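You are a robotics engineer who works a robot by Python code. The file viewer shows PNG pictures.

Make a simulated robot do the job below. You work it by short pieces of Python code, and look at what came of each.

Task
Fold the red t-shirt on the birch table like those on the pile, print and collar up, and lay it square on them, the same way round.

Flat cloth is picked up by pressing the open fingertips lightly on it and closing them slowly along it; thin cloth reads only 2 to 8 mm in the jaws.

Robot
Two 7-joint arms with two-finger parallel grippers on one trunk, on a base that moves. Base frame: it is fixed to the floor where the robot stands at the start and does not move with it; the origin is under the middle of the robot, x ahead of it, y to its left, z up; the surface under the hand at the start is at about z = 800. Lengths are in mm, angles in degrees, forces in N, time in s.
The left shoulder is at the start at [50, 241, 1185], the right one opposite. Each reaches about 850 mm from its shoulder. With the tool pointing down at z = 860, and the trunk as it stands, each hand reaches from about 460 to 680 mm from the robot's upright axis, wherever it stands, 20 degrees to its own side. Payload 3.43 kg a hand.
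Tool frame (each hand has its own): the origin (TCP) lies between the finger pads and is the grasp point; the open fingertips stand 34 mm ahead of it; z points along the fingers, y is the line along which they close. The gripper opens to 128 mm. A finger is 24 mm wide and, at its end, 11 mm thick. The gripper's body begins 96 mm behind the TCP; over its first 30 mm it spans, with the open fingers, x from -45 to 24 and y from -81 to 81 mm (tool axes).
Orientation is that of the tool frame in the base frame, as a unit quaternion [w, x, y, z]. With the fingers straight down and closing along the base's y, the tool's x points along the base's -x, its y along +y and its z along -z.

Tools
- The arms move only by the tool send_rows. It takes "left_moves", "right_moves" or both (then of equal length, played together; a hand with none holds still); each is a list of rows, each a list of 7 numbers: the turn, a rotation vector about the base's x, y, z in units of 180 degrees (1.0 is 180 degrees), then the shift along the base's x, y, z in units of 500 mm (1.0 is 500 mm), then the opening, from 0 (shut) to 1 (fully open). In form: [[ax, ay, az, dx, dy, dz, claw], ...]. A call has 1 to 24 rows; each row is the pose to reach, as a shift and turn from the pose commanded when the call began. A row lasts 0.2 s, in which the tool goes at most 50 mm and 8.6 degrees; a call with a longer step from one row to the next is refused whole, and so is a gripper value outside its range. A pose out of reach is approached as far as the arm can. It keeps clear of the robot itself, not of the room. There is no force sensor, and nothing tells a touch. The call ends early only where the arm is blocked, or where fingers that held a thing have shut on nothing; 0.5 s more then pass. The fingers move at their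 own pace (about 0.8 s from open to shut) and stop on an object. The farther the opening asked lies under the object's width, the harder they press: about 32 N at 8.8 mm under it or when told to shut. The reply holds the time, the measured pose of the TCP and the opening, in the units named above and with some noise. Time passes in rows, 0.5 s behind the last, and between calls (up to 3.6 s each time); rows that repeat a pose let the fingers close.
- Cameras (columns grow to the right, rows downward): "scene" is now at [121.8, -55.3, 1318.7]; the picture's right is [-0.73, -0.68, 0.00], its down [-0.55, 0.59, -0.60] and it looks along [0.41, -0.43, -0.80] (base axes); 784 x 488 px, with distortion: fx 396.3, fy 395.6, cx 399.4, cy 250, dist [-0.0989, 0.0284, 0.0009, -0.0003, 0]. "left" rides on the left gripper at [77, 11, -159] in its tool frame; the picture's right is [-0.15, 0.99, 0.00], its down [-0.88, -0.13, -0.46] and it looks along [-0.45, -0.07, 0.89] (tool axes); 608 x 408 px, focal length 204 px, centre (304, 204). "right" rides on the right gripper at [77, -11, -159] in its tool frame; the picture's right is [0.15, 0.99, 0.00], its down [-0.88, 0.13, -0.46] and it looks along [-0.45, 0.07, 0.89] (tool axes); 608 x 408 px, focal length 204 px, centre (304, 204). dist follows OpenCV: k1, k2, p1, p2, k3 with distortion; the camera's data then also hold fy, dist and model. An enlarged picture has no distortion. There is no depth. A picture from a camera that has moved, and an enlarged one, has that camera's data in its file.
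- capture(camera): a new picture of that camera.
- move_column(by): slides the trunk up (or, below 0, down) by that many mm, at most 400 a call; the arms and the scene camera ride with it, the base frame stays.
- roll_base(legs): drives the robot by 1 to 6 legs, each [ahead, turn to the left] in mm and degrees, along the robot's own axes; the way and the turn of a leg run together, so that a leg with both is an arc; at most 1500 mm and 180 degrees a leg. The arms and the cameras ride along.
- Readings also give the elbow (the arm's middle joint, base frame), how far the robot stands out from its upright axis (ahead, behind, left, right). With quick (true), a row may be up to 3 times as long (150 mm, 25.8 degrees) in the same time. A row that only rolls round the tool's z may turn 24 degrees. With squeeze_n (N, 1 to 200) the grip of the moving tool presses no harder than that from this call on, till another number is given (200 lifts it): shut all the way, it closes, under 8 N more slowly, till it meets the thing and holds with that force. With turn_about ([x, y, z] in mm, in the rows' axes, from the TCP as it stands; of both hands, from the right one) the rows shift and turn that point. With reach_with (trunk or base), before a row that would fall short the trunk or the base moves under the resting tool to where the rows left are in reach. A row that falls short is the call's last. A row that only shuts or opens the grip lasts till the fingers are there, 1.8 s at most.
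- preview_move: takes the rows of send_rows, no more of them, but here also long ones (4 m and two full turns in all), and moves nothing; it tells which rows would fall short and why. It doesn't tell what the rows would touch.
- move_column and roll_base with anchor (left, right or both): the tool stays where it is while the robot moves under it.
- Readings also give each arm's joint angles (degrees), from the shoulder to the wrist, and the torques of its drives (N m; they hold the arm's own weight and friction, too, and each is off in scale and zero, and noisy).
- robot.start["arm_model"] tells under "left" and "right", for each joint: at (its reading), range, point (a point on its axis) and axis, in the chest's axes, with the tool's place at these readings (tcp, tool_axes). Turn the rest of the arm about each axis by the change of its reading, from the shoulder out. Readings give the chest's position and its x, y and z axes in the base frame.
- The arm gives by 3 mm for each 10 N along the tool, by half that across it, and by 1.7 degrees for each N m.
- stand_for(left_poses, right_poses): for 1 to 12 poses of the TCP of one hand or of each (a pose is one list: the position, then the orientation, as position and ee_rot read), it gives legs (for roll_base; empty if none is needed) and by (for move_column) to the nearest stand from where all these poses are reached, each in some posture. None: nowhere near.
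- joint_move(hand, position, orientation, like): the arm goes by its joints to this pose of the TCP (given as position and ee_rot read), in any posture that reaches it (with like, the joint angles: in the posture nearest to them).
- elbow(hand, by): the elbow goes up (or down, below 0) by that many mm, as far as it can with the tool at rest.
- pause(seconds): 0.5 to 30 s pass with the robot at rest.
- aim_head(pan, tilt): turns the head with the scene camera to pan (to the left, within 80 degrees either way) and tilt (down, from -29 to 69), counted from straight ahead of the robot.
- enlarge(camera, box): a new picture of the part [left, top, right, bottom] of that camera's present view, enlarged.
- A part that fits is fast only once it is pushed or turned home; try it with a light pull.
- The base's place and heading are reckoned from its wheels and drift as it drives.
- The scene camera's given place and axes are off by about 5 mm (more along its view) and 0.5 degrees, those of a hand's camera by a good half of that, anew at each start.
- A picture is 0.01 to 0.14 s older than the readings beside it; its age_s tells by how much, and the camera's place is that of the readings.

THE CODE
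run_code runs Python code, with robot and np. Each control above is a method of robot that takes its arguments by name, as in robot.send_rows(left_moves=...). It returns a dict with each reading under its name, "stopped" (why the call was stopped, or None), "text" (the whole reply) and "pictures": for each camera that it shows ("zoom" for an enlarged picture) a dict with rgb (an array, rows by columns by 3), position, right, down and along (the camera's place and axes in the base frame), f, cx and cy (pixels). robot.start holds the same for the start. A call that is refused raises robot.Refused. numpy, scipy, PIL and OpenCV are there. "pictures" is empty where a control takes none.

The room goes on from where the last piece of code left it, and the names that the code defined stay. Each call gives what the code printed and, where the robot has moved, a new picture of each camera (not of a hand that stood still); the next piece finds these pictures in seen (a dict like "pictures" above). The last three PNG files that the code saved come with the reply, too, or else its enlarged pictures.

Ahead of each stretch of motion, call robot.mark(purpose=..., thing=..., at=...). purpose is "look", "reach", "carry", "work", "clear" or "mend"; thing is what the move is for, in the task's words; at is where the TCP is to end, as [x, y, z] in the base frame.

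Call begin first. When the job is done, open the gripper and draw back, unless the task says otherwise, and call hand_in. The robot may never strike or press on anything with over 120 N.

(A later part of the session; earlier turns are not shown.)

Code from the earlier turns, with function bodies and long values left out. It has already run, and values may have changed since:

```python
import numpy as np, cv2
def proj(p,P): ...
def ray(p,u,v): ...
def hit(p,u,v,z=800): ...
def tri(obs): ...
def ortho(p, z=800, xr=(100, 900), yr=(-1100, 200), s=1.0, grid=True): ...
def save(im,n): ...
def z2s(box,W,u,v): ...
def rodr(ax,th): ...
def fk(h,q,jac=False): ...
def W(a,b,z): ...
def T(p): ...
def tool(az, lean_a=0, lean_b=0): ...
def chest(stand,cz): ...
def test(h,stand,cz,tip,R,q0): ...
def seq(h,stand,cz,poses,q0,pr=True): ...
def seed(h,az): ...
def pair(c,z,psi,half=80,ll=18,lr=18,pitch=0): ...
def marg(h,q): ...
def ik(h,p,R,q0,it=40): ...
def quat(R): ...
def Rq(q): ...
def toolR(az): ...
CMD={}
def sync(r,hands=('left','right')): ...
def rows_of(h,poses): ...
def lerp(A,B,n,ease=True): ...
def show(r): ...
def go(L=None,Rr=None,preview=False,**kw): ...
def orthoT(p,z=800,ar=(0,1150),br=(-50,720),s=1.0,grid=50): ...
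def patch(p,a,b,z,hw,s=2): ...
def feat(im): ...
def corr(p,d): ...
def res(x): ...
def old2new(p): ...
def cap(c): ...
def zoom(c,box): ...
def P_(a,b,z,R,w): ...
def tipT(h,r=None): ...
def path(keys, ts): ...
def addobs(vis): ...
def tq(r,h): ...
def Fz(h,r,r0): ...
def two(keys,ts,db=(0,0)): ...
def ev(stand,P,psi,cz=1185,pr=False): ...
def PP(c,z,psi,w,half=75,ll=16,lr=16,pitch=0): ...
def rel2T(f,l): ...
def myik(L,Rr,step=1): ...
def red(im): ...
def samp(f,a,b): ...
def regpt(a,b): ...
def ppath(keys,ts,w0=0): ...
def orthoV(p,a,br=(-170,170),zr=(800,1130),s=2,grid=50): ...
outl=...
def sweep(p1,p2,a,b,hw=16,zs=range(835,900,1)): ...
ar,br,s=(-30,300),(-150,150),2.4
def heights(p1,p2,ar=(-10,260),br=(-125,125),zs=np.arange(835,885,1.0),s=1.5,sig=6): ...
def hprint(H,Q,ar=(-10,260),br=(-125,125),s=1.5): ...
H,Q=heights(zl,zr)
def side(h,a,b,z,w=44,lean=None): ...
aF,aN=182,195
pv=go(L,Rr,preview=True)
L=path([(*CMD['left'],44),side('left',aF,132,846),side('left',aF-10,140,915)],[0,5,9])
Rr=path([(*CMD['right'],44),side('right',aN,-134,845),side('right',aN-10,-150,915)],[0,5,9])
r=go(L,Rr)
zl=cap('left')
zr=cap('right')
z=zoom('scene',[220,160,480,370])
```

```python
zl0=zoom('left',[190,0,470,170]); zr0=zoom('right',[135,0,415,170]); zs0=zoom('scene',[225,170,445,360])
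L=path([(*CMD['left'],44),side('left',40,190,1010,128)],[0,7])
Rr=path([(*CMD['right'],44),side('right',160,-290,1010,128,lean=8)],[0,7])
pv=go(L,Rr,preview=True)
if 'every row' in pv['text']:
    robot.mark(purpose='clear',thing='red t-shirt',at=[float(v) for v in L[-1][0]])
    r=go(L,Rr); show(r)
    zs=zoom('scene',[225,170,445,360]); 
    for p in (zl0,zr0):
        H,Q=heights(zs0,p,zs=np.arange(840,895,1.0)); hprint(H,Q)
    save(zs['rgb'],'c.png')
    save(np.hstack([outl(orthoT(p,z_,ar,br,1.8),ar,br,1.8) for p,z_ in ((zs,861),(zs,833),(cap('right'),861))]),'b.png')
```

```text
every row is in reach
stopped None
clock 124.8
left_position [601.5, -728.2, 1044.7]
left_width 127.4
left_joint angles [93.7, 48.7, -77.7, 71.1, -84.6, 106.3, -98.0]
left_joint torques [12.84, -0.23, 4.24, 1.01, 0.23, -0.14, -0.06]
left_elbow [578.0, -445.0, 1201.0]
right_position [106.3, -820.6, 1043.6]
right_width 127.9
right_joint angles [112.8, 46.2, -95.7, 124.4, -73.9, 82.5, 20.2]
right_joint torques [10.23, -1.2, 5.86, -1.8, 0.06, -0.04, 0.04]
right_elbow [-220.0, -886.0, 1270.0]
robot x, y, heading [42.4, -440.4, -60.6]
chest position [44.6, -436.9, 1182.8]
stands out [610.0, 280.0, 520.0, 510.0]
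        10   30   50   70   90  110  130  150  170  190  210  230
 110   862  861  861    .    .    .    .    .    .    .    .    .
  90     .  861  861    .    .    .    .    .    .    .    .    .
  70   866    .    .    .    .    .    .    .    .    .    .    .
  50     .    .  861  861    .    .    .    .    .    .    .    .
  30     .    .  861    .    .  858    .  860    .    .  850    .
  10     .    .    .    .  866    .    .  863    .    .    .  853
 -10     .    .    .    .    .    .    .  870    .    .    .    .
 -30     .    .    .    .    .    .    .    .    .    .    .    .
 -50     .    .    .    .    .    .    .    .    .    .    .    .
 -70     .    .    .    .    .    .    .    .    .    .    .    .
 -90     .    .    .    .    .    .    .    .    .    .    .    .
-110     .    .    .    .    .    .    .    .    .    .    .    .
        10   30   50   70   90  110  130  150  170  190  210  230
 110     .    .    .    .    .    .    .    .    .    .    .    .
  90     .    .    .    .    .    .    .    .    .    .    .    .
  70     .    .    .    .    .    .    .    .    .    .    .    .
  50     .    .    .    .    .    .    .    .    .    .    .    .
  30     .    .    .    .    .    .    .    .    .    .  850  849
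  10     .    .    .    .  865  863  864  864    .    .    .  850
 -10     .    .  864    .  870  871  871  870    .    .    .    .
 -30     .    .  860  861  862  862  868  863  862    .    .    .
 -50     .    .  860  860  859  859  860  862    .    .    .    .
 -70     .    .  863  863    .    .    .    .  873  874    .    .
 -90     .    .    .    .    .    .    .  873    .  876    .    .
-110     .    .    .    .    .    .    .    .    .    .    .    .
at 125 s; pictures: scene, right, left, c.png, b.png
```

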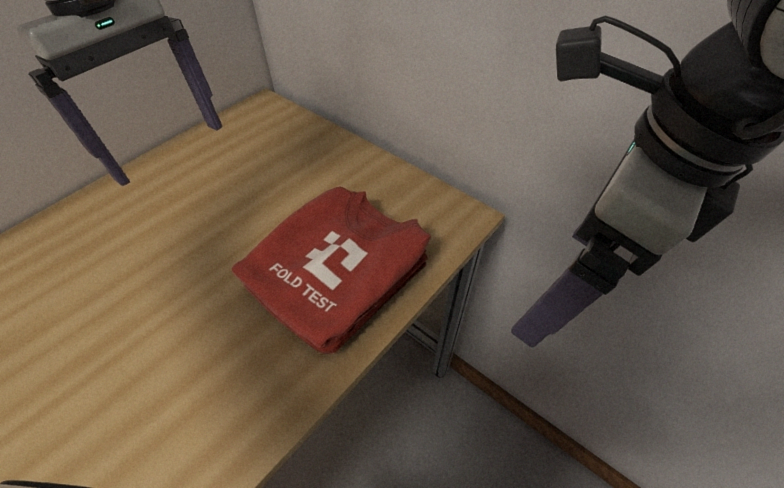

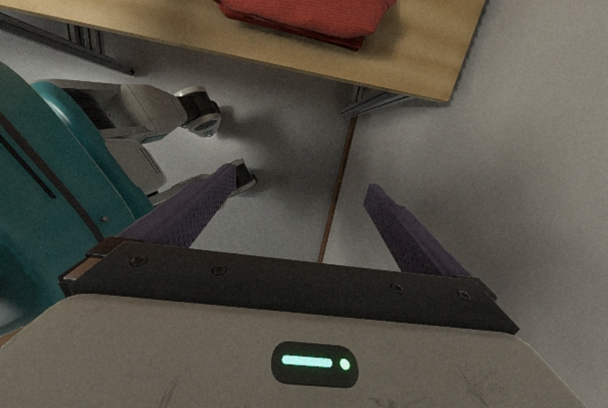

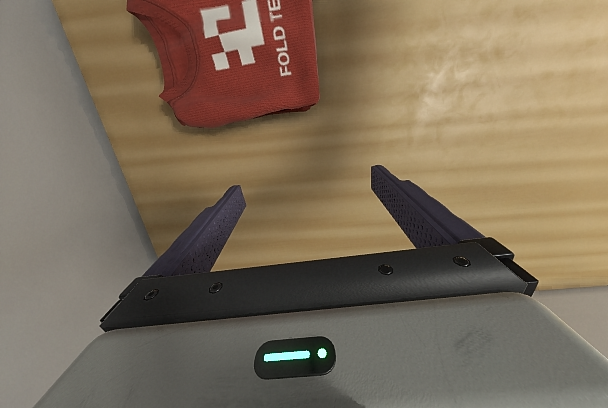

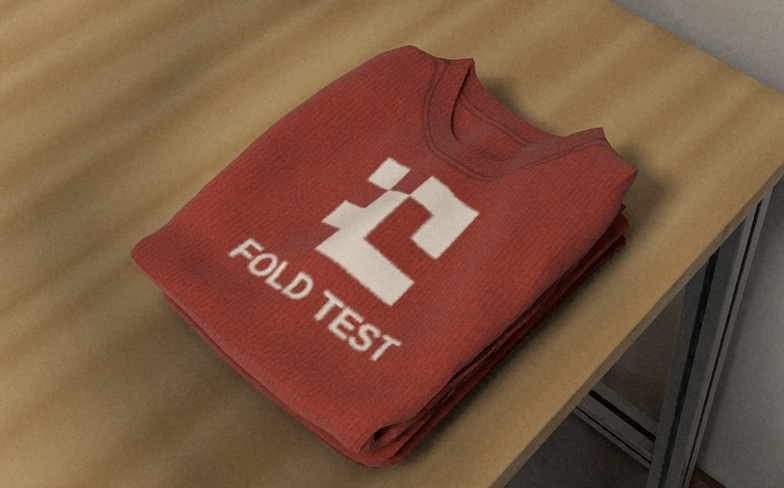

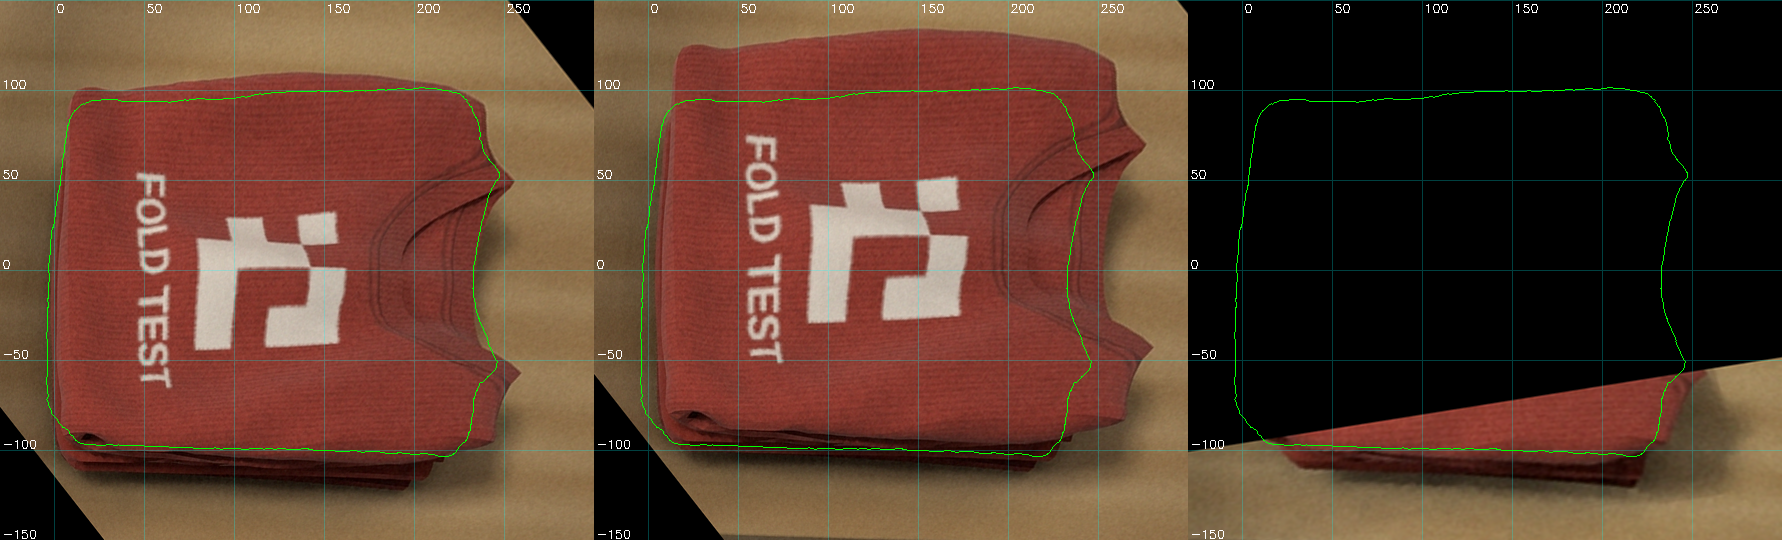

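```python
a=robot.enlarge(camera='left',box=[115,0,335,148]); b=robot.enlarge(camera='right',box=[205,0,405,90])
```

```text
at 125 s; pictures: 182_zoom.png, 183_zoom.png
```

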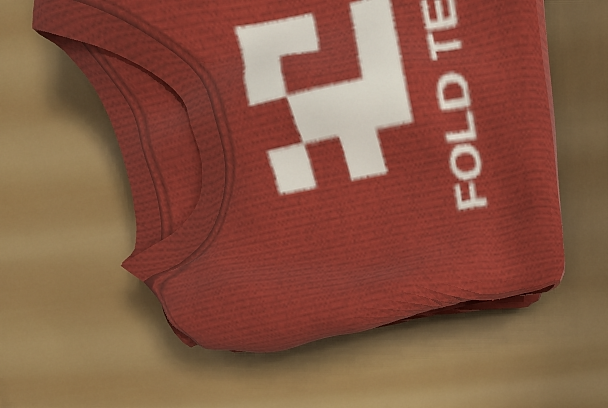

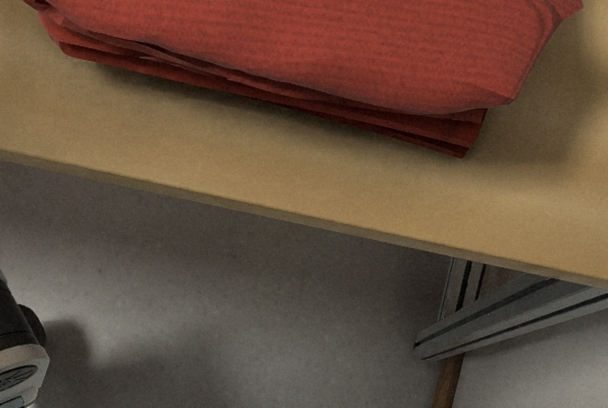

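Request:
hand_in()

```text
Handed in.
```

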